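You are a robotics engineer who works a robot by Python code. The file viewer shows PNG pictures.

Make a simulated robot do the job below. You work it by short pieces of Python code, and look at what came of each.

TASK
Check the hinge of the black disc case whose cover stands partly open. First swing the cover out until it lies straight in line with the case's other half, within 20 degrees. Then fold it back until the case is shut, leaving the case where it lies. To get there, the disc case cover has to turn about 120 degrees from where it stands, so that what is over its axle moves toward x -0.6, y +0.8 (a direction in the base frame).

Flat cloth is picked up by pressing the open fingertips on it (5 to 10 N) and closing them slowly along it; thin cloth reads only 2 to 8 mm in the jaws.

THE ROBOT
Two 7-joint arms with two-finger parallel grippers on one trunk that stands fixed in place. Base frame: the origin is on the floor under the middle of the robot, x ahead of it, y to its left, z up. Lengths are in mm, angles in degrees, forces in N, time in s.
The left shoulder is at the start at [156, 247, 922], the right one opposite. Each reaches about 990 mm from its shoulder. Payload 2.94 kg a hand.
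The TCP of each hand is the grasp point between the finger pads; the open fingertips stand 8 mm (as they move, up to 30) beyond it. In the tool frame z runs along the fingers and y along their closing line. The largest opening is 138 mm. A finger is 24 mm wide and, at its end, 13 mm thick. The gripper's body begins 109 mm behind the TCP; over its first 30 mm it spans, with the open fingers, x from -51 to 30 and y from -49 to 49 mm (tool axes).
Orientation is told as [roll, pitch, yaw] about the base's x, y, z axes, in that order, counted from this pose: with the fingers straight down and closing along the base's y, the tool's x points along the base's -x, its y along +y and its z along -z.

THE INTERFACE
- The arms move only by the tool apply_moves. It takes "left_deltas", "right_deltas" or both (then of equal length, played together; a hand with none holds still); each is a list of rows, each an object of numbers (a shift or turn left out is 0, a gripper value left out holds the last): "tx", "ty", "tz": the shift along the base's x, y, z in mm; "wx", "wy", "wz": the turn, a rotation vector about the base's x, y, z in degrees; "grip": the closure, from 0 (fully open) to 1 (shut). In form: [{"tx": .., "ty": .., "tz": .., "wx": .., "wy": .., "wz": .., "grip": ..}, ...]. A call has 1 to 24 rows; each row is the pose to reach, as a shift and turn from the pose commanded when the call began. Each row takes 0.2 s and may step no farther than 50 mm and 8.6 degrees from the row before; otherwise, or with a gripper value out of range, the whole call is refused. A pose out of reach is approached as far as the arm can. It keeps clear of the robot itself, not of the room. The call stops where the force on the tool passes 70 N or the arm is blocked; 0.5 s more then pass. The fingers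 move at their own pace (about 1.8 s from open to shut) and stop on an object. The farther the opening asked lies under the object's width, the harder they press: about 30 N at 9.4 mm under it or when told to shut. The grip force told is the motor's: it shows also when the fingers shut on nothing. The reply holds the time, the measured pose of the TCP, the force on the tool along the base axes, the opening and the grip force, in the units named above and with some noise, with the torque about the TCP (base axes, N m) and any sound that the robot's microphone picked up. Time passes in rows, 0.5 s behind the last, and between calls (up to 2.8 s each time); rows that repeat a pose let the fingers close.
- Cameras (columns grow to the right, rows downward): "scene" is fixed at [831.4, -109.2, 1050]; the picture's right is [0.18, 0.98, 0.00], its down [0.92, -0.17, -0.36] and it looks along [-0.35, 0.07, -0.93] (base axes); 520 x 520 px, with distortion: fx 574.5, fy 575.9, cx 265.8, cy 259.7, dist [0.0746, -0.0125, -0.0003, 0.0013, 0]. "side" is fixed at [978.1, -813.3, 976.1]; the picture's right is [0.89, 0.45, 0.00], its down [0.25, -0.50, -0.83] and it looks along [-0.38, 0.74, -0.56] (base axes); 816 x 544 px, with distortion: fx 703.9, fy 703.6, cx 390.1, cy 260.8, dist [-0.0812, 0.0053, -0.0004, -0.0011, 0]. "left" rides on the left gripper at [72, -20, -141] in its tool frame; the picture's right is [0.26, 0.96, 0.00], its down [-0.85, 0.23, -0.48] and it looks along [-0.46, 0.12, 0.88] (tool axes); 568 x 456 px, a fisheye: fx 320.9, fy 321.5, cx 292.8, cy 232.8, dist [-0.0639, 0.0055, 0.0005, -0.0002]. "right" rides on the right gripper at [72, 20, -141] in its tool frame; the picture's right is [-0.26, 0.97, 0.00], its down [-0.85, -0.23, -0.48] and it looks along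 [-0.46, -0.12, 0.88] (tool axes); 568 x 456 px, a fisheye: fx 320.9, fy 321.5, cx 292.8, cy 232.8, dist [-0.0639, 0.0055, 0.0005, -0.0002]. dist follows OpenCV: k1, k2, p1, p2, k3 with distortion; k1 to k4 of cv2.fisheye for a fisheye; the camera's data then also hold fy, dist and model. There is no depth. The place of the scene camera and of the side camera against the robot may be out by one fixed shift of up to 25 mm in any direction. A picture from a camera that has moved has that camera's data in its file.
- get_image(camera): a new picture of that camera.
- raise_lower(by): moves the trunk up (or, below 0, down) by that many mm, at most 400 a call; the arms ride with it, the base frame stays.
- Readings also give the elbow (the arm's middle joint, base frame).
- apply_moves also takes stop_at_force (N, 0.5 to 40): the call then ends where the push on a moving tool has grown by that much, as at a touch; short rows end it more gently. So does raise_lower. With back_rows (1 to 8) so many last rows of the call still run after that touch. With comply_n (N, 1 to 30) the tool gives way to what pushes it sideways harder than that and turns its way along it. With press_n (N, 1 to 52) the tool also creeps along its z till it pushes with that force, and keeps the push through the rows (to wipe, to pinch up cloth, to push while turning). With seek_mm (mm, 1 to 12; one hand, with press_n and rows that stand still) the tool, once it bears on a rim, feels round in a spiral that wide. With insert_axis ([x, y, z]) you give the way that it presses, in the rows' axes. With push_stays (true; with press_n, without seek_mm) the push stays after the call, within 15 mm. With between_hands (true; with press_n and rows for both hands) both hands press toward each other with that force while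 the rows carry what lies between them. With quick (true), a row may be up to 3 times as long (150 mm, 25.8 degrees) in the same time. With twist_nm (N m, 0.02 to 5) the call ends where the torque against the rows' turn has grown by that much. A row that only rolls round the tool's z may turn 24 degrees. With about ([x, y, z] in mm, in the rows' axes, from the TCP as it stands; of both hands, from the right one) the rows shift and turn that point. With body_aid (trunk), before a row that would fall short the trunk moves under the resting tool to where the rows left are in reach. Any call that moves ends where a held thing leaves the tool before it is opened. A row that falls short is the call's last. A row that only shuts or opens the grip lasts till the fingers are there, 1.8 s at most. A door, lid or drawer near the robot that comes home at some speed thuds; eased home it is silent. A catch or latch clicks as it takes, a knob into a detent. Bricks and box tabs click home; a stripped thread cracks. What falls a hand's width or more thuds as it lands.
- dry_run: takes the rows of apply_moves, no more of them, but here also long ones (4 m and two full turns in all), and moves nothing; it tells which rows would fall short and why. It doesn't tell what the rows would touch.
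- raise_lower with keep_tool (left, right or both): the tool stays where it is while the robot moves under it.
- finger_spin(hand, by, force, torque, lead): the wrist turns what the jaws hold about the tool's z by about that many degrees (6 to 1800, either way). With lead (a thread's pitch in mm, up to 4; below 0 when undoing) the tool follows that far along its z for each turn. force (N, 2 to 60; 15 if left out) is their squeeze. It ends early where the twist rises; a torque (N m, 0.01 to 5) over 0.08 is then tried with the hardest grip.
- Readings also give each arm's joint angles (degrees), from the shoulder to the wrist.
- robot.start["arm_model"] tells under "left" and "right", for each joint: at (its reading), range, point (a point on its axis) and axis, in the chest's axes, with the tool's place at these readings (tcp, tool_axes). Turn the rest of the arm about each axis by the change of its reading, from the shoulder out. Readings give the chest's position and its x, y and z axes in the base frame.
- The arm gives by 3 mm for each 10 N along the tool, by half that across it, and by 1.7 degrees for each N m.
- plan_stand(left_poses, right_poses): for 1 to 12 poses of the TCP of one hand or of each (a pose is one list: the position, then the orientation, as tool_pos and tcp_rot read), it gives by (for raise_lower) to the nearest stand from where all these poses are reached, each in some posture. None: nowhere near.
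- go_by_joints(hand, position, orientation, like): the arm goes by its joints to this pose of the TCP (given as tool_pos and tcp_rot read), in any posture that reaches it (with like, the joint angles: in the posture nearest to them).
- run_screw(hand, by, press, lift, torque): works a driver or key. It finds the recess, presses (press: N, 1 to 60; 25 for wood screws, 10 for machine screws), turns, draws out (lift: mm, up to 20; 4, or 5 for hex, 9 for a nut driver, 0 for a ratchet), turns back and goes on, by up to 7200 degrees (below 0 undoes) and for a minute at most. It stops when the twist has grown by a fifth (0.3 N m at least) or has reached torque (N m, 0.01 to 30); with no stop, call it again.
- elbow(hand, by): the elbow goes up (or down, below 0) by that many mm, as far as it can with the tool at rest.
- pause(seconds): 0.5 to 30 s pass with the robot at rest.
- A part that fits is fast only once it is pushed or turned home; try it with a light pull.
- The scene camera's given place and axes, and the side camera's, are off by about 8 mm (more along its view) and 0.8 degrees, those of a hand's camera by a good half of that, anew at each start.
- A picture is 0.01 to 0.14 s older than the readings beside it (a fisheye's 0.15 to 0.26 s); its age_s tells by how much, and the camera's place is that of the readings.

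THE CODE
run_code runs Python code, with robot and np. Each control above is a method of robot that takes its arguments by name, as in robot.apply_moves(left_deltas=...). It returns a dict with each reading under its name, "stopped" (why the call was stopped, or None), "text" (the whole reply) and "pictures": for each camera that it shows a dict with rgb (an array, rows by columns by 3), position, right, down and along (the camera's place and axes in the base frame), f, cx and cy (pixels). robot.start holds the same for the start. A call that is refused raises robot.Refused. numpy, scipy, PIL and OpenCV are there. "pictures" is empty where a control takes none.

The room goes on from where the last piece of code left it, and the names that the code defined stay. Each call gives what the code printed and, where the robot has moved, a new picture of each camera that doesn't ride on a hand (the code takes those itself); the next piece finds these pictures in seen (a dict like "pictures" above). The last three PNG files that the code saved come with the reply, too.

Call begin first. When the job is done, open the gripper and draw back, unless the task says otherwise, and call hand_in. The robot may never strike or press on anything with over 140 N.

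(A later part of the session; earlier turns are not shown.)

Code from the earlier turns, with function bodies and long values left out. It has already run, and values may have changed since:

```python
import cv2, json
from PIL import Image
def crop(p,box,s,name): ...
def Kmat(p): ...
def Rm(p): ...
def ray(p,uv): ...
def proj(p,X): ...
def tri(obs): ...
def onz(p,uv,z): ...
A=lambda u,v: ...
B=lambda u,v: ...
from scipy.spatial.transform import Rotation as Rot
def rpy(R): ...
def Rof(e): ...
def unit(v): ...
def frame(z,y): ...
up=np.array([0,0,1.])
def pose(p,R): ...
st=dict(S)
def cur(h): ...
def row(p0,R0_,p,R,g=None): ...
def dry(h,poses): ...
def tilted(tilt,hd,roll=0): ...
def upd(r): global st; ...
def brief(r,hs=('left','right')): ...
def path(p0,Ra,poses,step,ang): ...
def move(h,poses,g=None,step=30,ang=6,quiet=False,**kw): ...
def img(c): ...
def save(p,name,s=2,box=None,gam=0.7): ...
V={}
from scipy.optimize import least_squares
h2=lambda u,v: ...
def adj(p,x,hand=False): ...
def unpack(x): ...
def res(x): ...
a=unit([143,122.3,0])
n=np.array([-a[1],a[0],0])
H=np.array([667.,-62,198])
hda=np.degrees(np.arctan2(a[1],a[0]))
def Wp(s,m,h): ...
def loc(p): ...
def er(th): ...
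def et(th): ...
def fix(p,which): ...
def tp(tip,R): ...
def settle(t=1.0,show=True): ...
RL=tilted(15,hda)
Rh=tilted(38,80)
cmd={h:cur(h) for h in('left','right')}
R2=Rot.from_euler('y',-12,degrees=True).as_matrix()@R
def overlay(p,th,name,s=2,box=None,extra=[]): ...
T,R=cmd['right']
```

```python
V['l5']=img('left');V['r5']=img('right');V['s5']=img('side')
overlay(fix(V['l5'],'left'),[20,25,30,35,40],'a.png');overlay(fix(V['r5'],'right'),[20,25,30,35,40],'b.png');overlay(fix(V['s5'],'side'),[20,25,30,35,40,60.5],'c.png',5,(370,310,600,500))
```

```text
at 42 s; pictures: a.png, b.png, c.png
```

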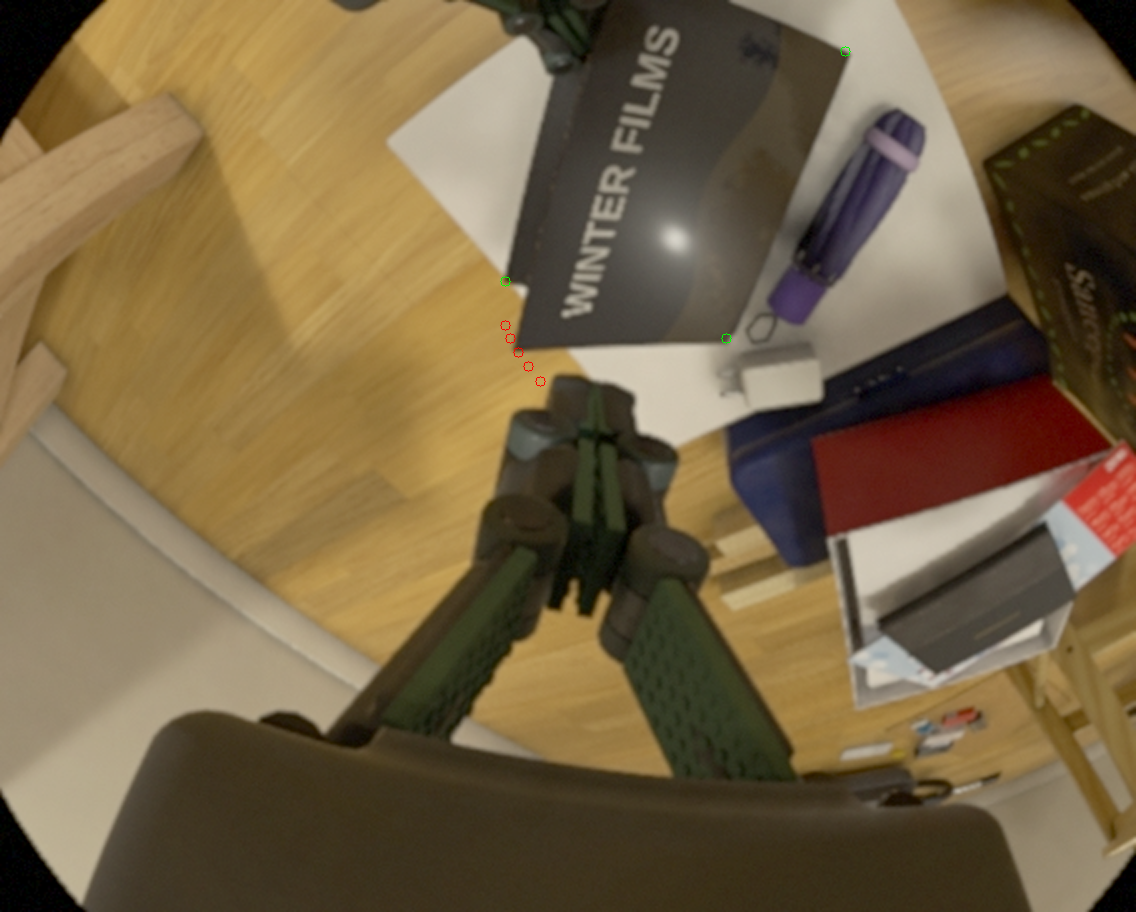

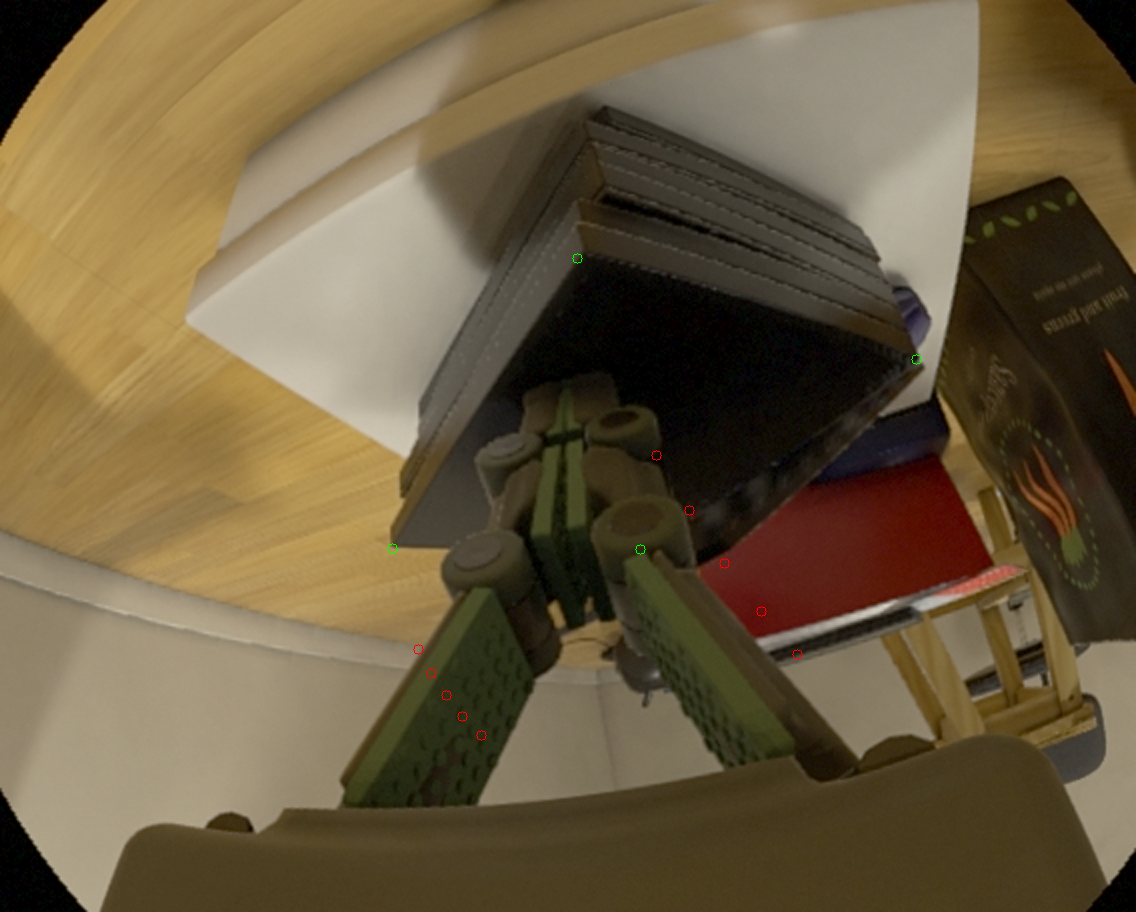

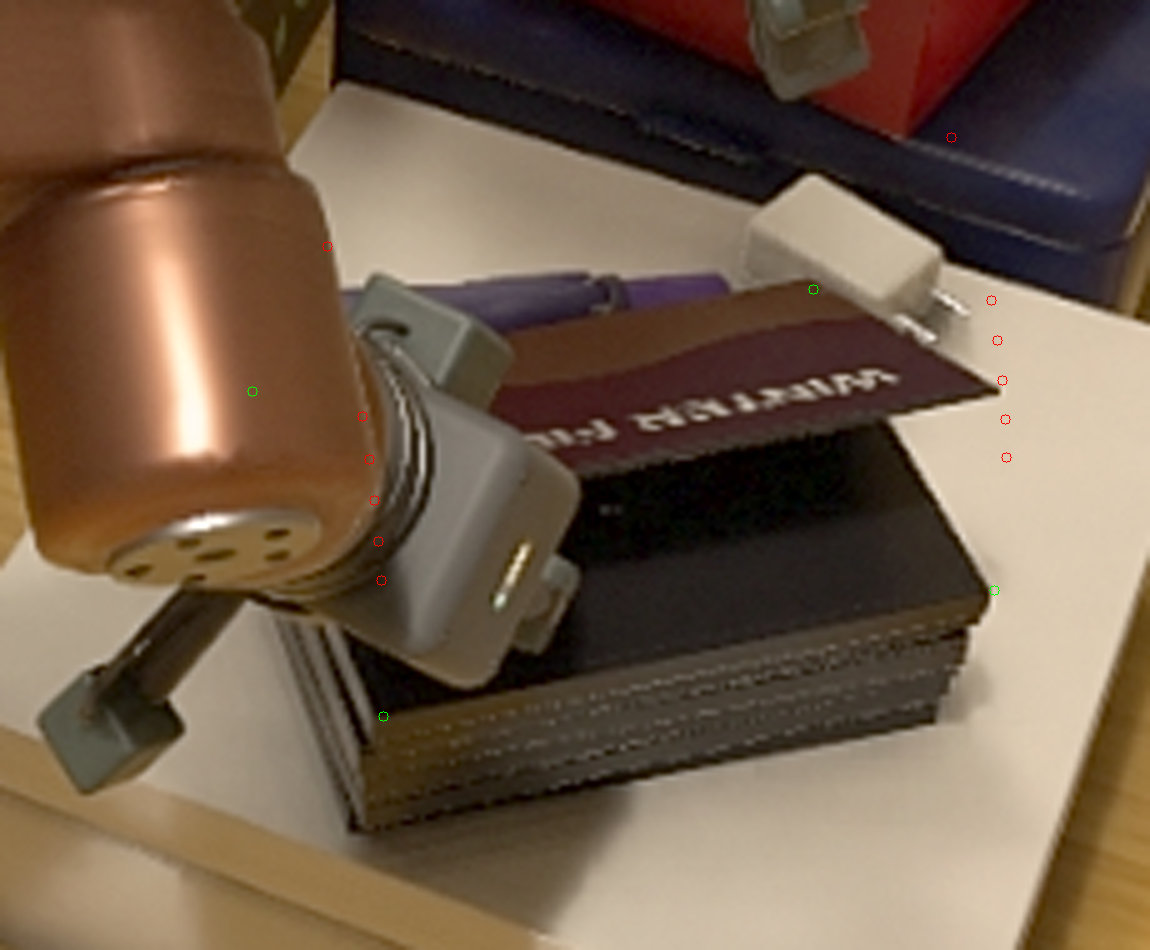

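```python
cmd={h:cur(h) for h in('left','right')}
r=move('left',[tp(Wp(135,40,200),tilted(8,hda))],step=10,ang=2)
settle(0.6,False)
def lift_tip(th):
    f=np.clip((th-28)/36,0,1)
    off=np.array([8.7,-55])*(1-f)+np.array([1.2,-40])*f
    return Wp(50.5,off[0],off[1])+er(th)*134
Rh=cmd['right'][1]
r=move('right',[tp(lift_tip(t),Rh) for t in np.arange(29,50.1,1.5)],step=6)
settle(0.8)
def look(th,hands=('left','right')):
    for h,nm in zip(hands,('a.png','b.png')):
        V[h]=fix(img(h),h);overlay(V[h],th,nm)
    V['side']=fix(img('side'),'side');overlay(V['side'],th,'c.png',4,(340,290,620,500))
look([40,45,50,55,60])
```

```text
t 45.5 stopped None
  left [739.7, 51.9, 424.4] [-0.5, -8.4, 40.7] F [0.3, 1.1, 0.1] w 0.3 21.9
t 50.3 stopped None
  right [756.2, -105.5, 276.0] [0.0, -38.0, 79.9] F [-0.5, -0.7, -0.4] w 0.0 18.8
left tip loc [133.   37.9 200.5] err [-0.4 -2.8  0.5] 0.6 F [0.04, -0.4, 0.26] J [73.9, 33.0, -51.8, 114.9, 44.2, -111.5, 119.2]
right tip loc [ 52.3 -80.7  56.9] err [0.6 2.3 0.2] 0.3 F [-0.11, -0.33, 0.16] J [50.2, 47.7, -40.0, 101.9, 66.7, -52.5, -38.8]
chest [260.9, -0.7, 838.6]
at 51 s; pictures: scene, side, a.png, b.png, c.png
```

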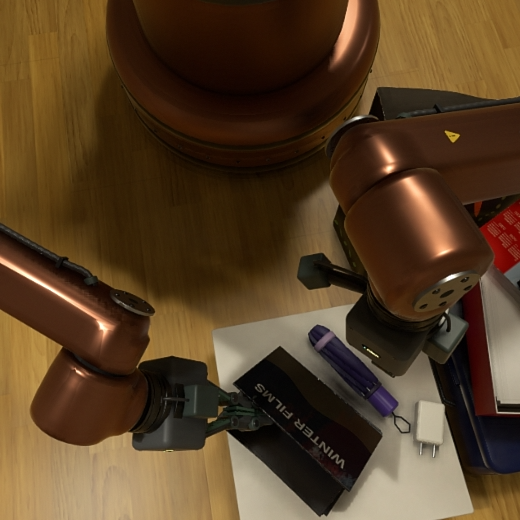

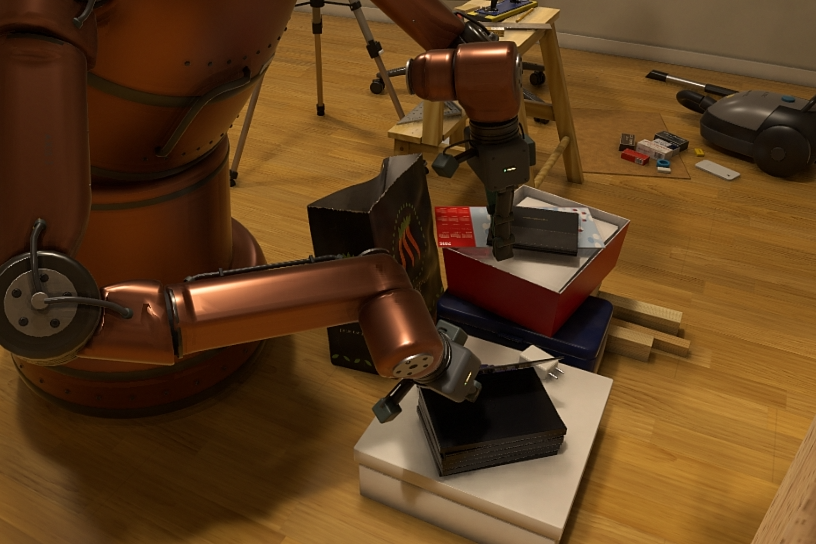

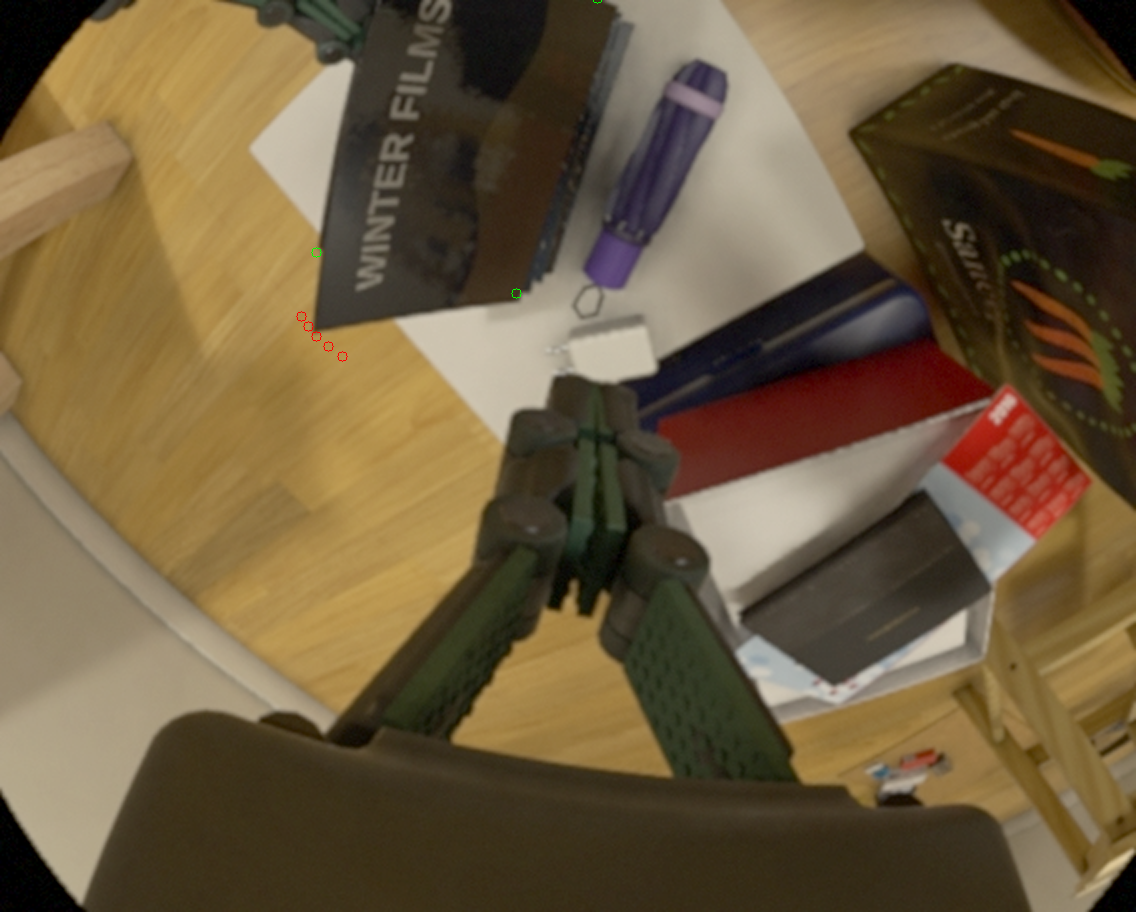

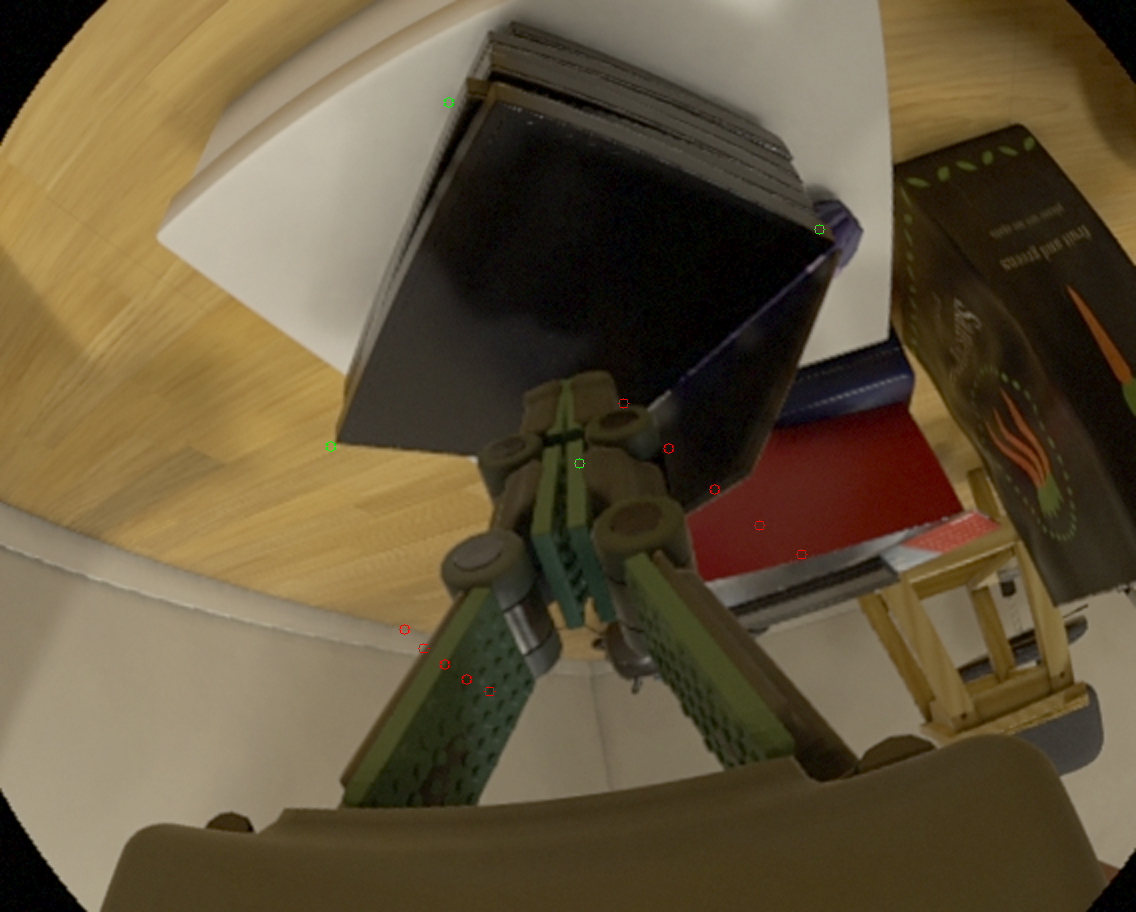

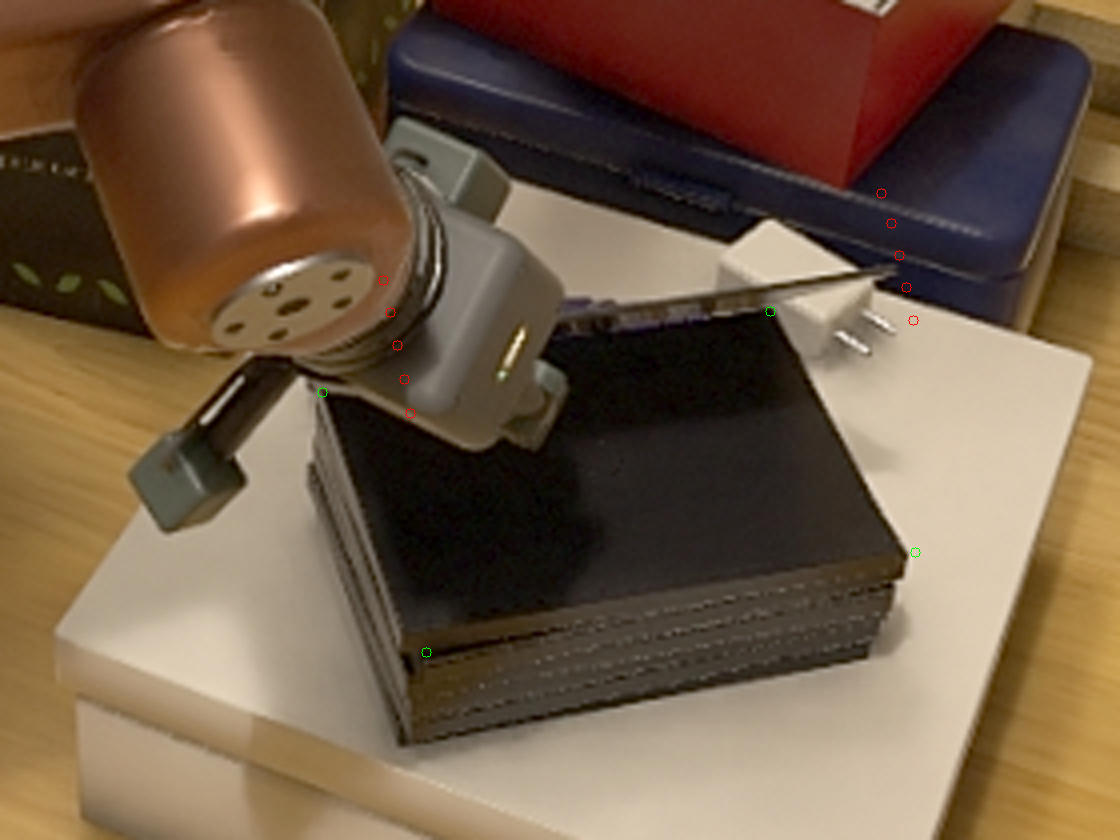

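```python
V['scene']=fix(img('scene'),'scene')
H0,a0,n0=H.copy(),a.copy(),n.copy()
Dd=lambda u,v:(340+u/4-.375,290+v/4-.375)
def model(x):
    Rb=Rot.from_rotvec(x[3:6],degrees=True).as_matrix();B_=np.array([a0,n0,up]).T
    t=np.radians(x[6]);c=np.array([94,-67,0])
    L={'hinL':(0,0,1),'hinR':(188,0,1),'baseL':(0,-134,-1),'baseR':(188,-134,-1),'covL':(0,-133*np.cos(t),1+133*np.sin(t)),'covR':(188,-133*np.cos(t),1+133*np.sin(t))}
    return {k:H0+B_@(Rb@(np.array(v)-c)+c+x[:3]) for k,v in L.items()}
def fit(obs,th,flat=False):
    def f(x):
        M=model(x);o=[]
        for k,p,uv in obs:o+=list(proj(p,M[k])[0]-uv)
        w=30 if flat else 0.01
        return np.r_[o,x[2]*w,x[3]*w,x[4]*w]
    s=least_squares(f,[0,0,0,0,0,0,th],loss='soft_l1');print('ds,dm,dh, rot, theta',s.x,'rms',np.sqrt(np.mean(s.fun**2)).round(2));return s.x
obs=[('baseL',V['right'],h2(498,100)),('baseR',V['right'],h2(336,442)),('hinL',V['right'],h2(835,244)),('covL',V['right'],h2(750,474)),
('baseL',V['side'],Dd(403,632)),('baseR',V['side'],Dd(906,553)),('covR',V['side'],Dd(896,268)),('covR',V['left'],h2(314,331)),('hinR',V['left'],h2(518,299)),('covL',V['scene'],(233,384)),('hinL',V['scene'],(280,346)),('hinR',V['scene'],(382,433)),('covR',V['scene'],(349,490))]
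fit(obs,48);fit(obs,48,True)
save(V['right'],'a.png',6,(200,0,440,150),gam=.55);save(V['side'],'b.png',8,(405,390,575,485),gam=.55)
```

```text
ds,dm,dh, rot, theta [-1.5  6.3  0.9  0.2 -0.  -2.9 47.7] rms 1.03
ds,dm,dh, rot, theta [-1.1  6.3  0.   0.   0.  -3.  47.9] rms 1.09
at 51 s; pictures: a.png, b.png
```

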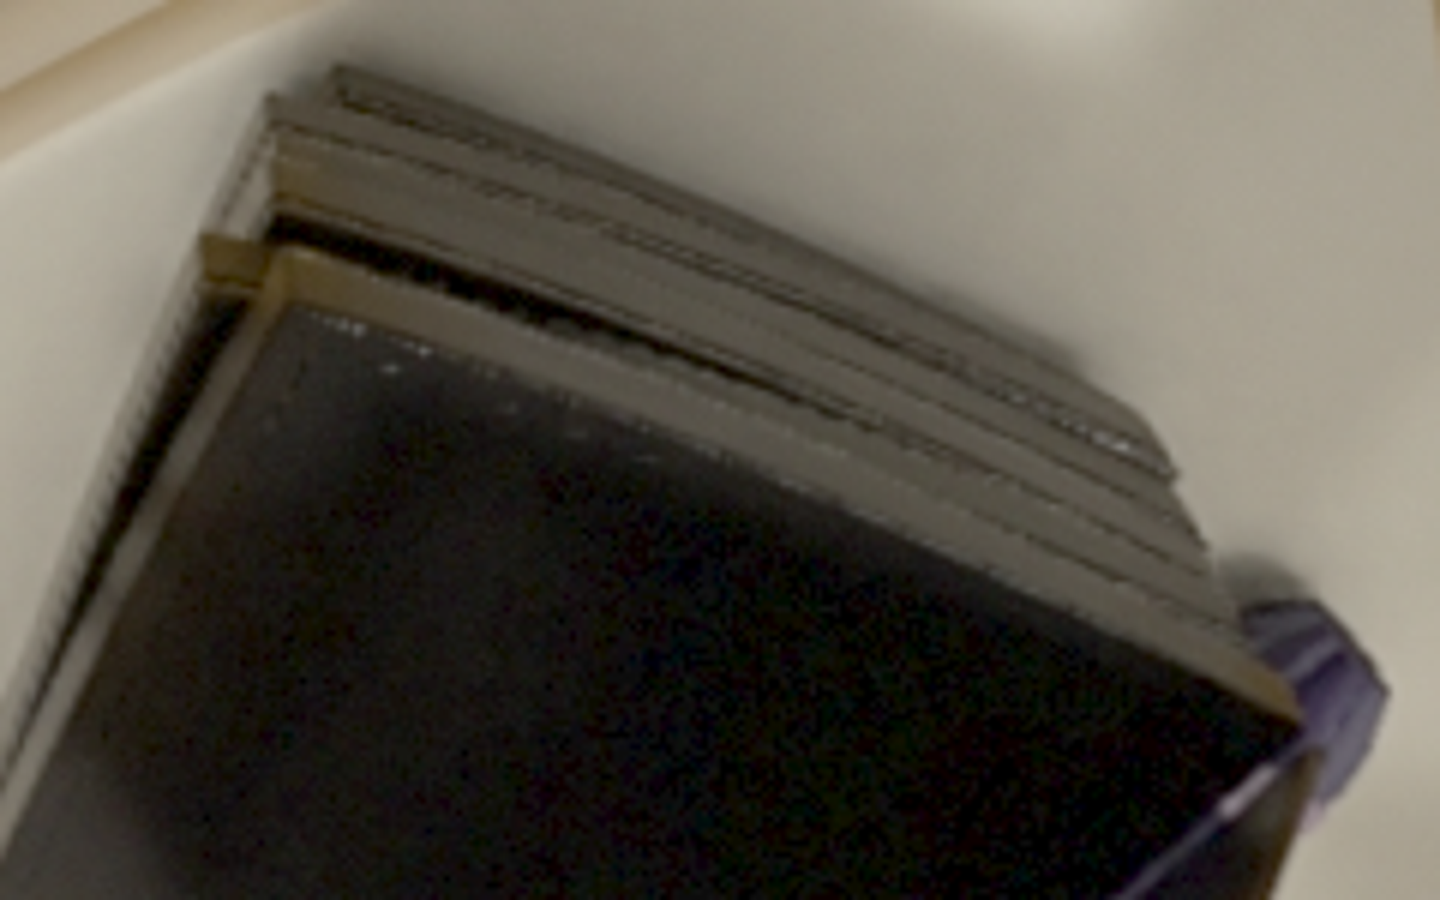

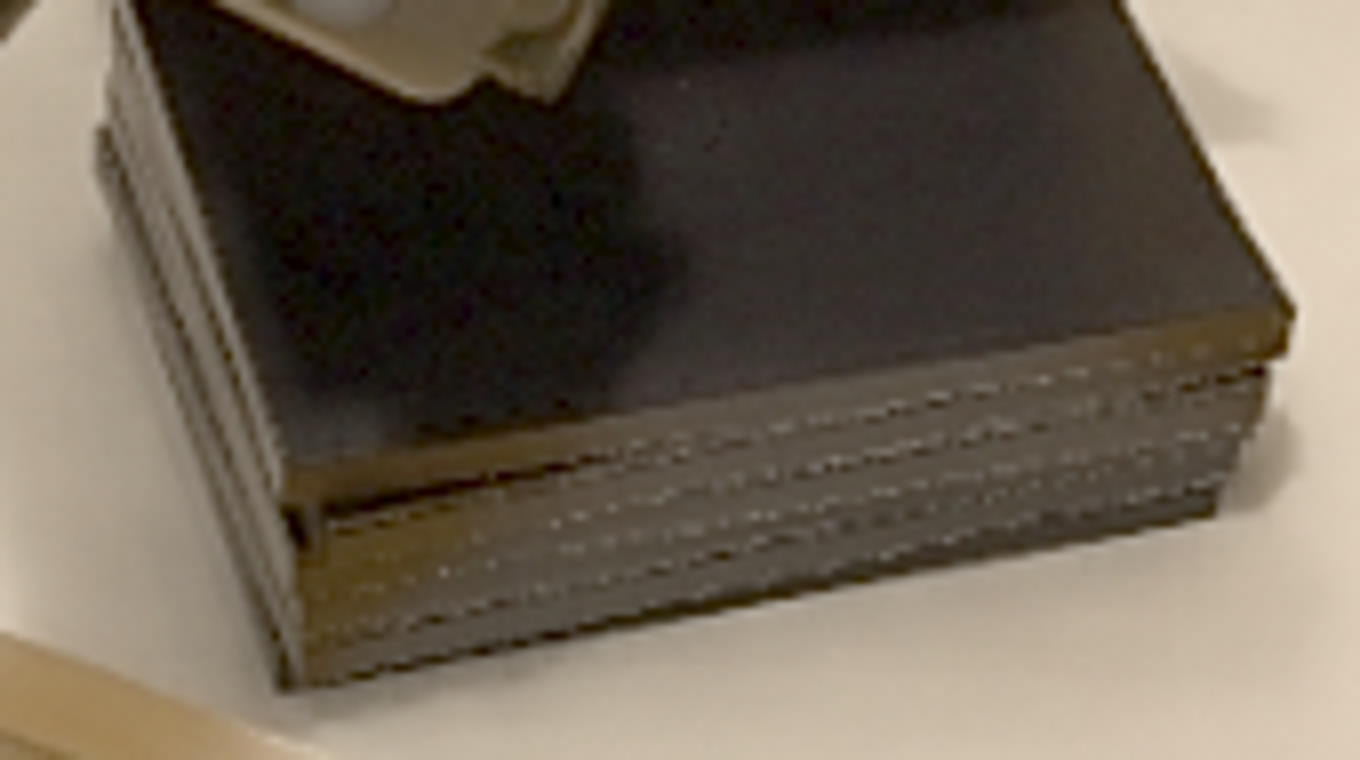

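```python
def setpose(x):
    global H,a,n,hda
    M=model(x);H=M['hinL']-up*1;H[2]=H0[2];a=unit((M['hinR']-M['hinL'])*[1,1,0]);n=np.array([-a[1],a[0],0]);hda=np.degrees(np.arctan2(a[1],a[0]));print(H,a,hda)
setpose(fit(obs,48,True))
G=30.
def cage(th,phi,s,depth=16,side=0,tl=0,gap=None):
    # edge lies `depth` inside the jaws; side=-1: on the -n pad, +1: on the +n pad
    g=gap or G
    R=frame(-er(phi)*np.cos(np.radians(tl))+a*np.sin(np.radians(tl)),et(phi))
    e=Wp(s,0,1)+er(th)*133
    return (e-R[:,1]*side*(g/2-1)+R[:,2]*(depth-26),R)
for s in (170,155,140,125,110,95):
    p,R=cage(48,90,s,16,-0.7)
    print(s,p,dry('left',[(p+up*70,R),(p,R)]))
T,R=cur('right')
for v in [(0,0,0),(-51,49,-109),(-51,-49,-109),(-75,0,-130),(-75,0,-170)]:print(v,loc(T+R@np.array(v)),proj(V['scene'],T+R@np.array(v)))
```

```text
ds,dm,dh, rot, theta [-1.1  6.3  0.   0.   0.  -3.  47.9] rms 1.09
[661.7 -51.9 198. ] [ 0.8  0.6 -0. ] 37.55700888358653
170 [844.7 -11.1 307.8] every row is in reach
155 [832.8 -20.2 307.8] every row is in reach
140 [820.9 -29.3 307.8] every row is in reach
125 [809.1 -38.5 307.8] every row is in reach
110 [797.2 -47.6 307.8] every row is in reach
95 [785.3 -56.8 307.8] every row is in reach
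(0, 0, 0) [  42.2 -100.3   78.2] [[254.2 413.4]]
(-51, 49, -109) [-10.7 -82.2 195.5] [[226.9 358. ]]
(-51, -49, -109) [  55.3 -154.7  195.5] [[225.2 450.1]]
(-75, 0, -130) [  26.7 -114.4  226.8] [[229.4 399. ]]
(-75, 0, -170) [   8.5 -131.   258.3] [[202.5 395.3]]
at 51 s; pictures: scene, side
```

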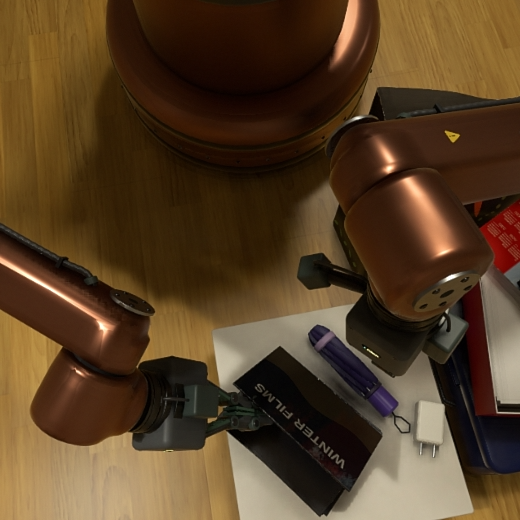

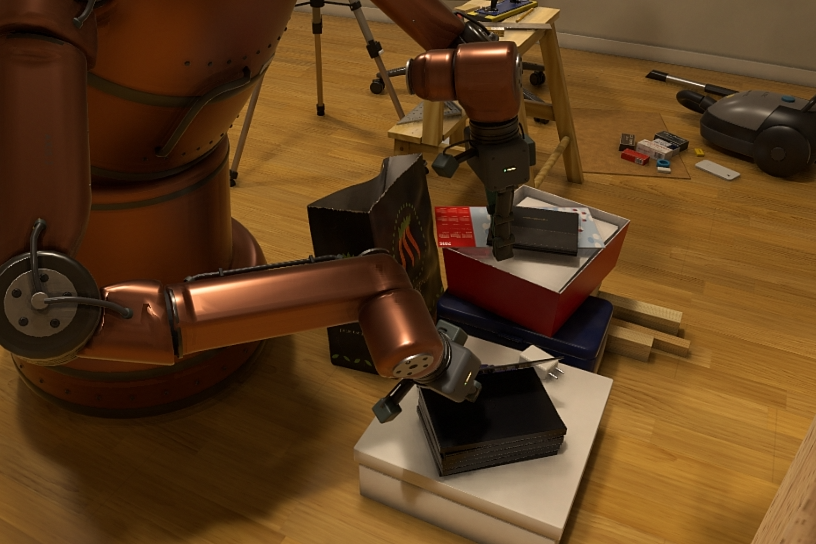

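```python
gL=1-G/138
pc,Rc=cage(48,90,166,16,-0.6,tl=-4)
r=move('left',[(pc+up*70+n*40,Rc),(pc+up*45,Rc)],g=gL,step=7,ang=1.5)
settle(1.0)
look([48])
```

```text
t 56.5 stopped None
  left [840.3, -16.1, 352.8] [0.1, 4.1, 37.7] F [0.5, -0.2, -0.3] w 30.0 0.1
left tip loc [161.6 -80.5 128.1] err [-2.6 -1.9  0.2] 0.2 F [-0.08, 0.02, 0.03] J [83.6, 21.5, -50.5, 76.4, 52.8, -94.2, 98.8]
right tip loc [ 53.1 -89.1  56.9] err [-0.5  1.5  0.2] 0.5 F [-0.04, 0.0, 0.01] J [50.2, 47.9, -39.9, 102.2, 66.6, -52.6, -38.5]
chest [261.3, -0.5, 837.6]
at 57 s; pictures: scene, side, a.png, b.png, c.png
```

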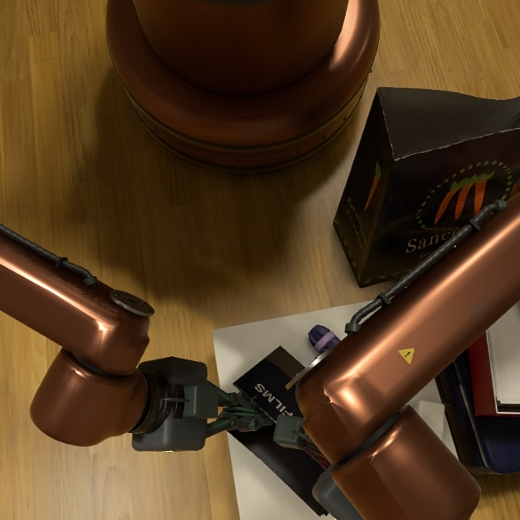

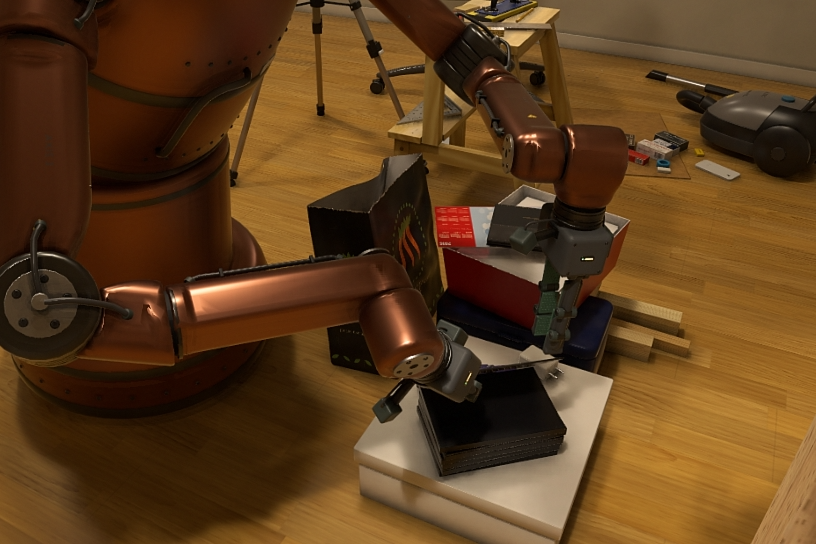

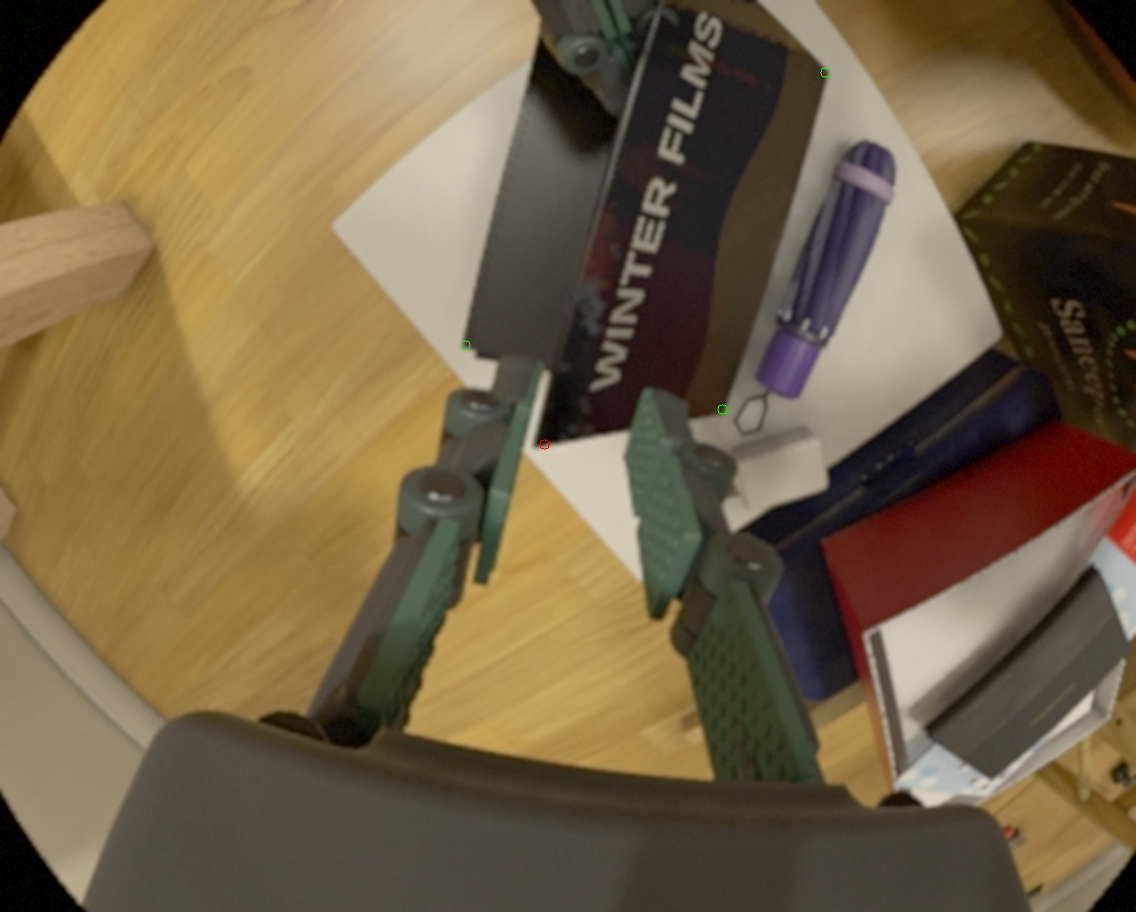

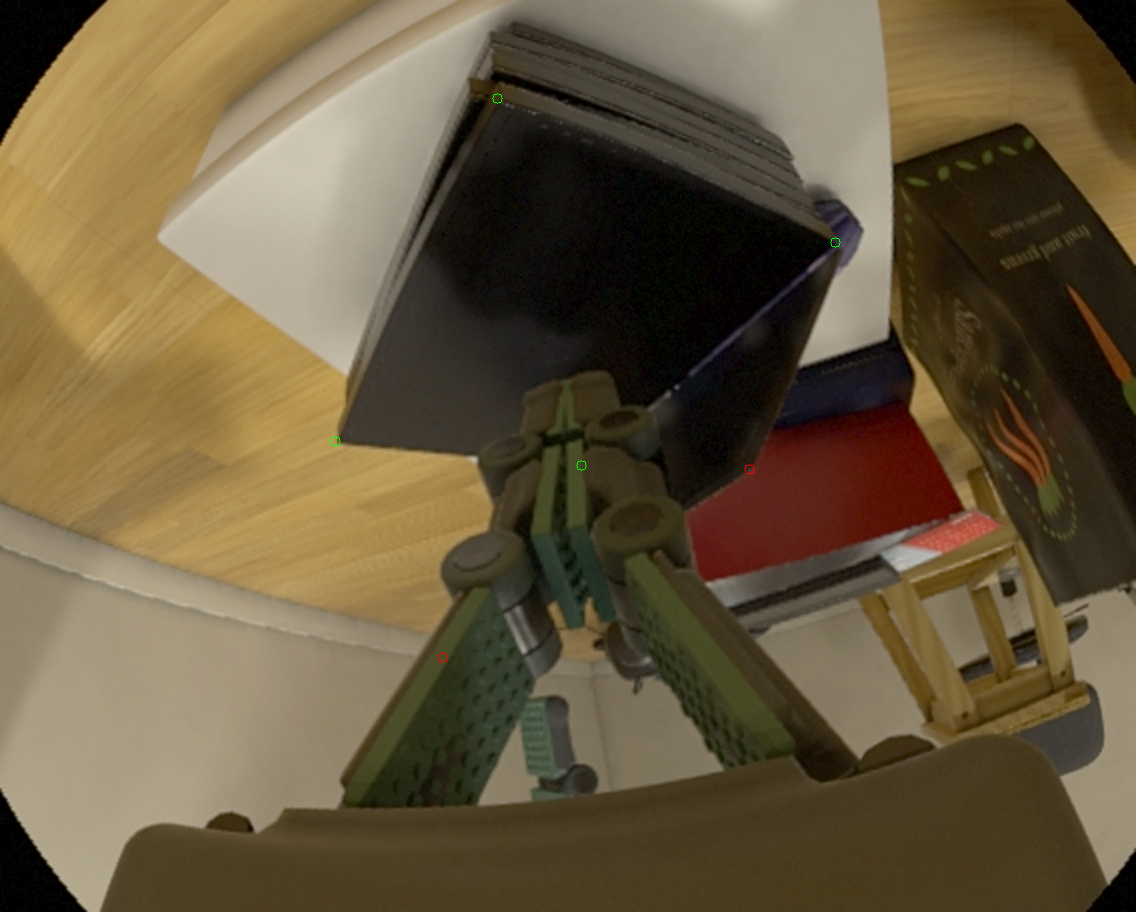

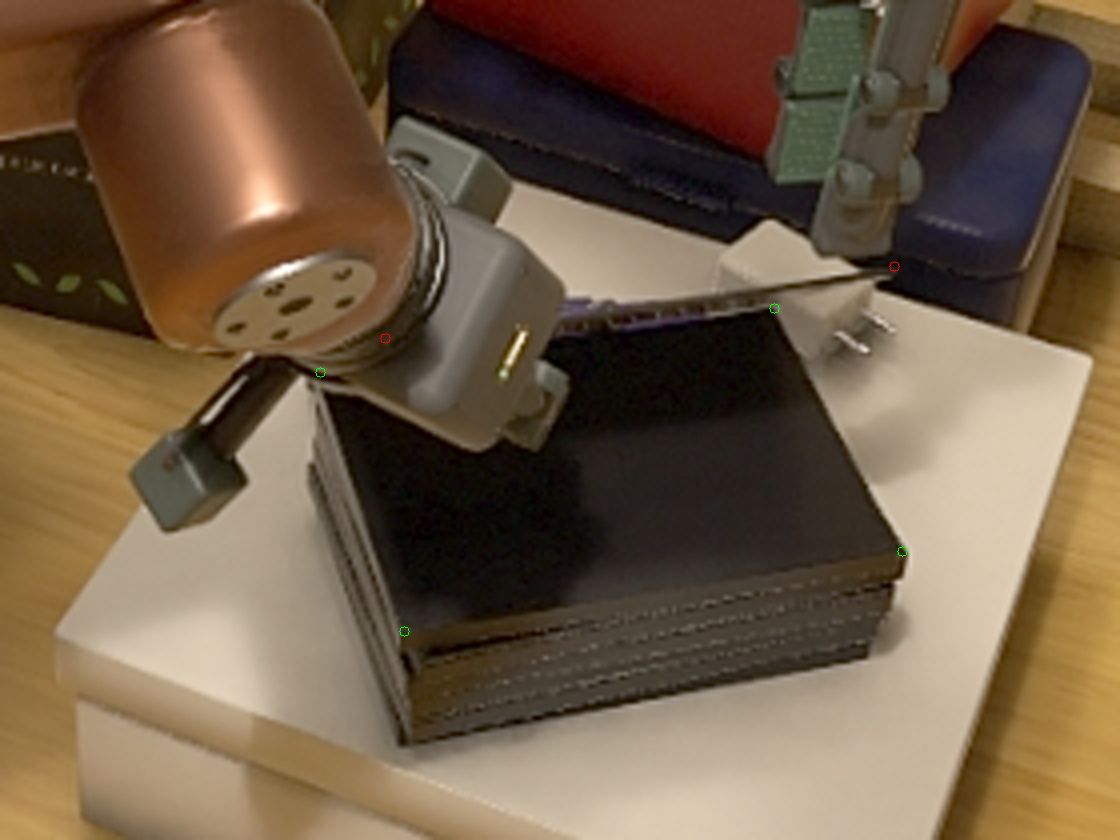

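```python
r=move('left',[(pc+up*20-n*1,Rc),(pc-up*1-n*1,Rc)],step=3,stop_at_force=2.5)
settle(0.8)
look([48])
```

```text
resync time: 60.4
left_tool_pos: [840.9, -13.2, 323.9]
left_tcp_rot: [0.7, 4.4, 37.4]
left_force: [1.0, -0.6, 1.0]
left_wrist_torque: [0.01, 0.0, 0.04]
left_grip_width: 30.0
left_finger_force: 0.0
left_joint angles: [99.7, 29.4, -82.8, 74.4, 77.4, -71.8, 106.1]
left_elbow: [571.7, 269.3, 750.9]
left hand out of reach, approached as far as the arm can: row 11 (row 11: the arm is stretched; short by 4.0 mm and 0.0 degrees)
right_tool_pos: [755.6, -106.1, 276.1]
right_tcp_rot: [0.2, -37.8, 79.7]
right_force: [0.4, 0.1, -0.3]
right_wrist_torque: [0.03, 0.01, -0.01]
right_grip_width: 0.0
right_finger_force: 18.2
right_joint angles: [50.1, 47.7, -40.1, 101.8, 66.8, -52.5, -38.8]
right_elbow: [380.9, -468.5, 590.9]
left joints allow a turn about the tool's z of: [250.0, -30.0]
trunk travel left (down, up): [-14.0, 720.0]
chest position: [261.1, -1.2, 839.6]
chest axes: [[0.8323, 0.0004, -0.5544], [-0.0002, 1.0, 0.0003], [0.5544, -0.0001, 0.8323]]
stops so far: 1
t 60.4 stopped None
  left [840.9, -13.2, 323.9] [0.7, 4.4, 37.4] F [1.0, -0.6, 1.0] w 30.0 0.0
  ! left hand out of reach, approached as far as the arm can: row 11 (row 11: the arm is stretched; short by 4.0 mm and 0.0 degrees)
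left tip loc [161.9 -80.   97.9] err [-0.3 -2.3 -1.1] 0.3 F [0.31, 0.17, -0.1] J [99.5, 29.4, -82.8, 74.4, 77.4, -71.7, 106.1]
right tip loc [ 51.6 -90.2  56.4] err [-1.  -0.2 -0.3] 0.6 F [0.06, -0.09, 0.05] J [50.0, 47.8, -40.0, 101.8, 66.8, -52.4, -38.8]
chest [261.0, -1.3, 839.6]
at 61 s; pictures: scene, side, a.png, b.png, c.png
```

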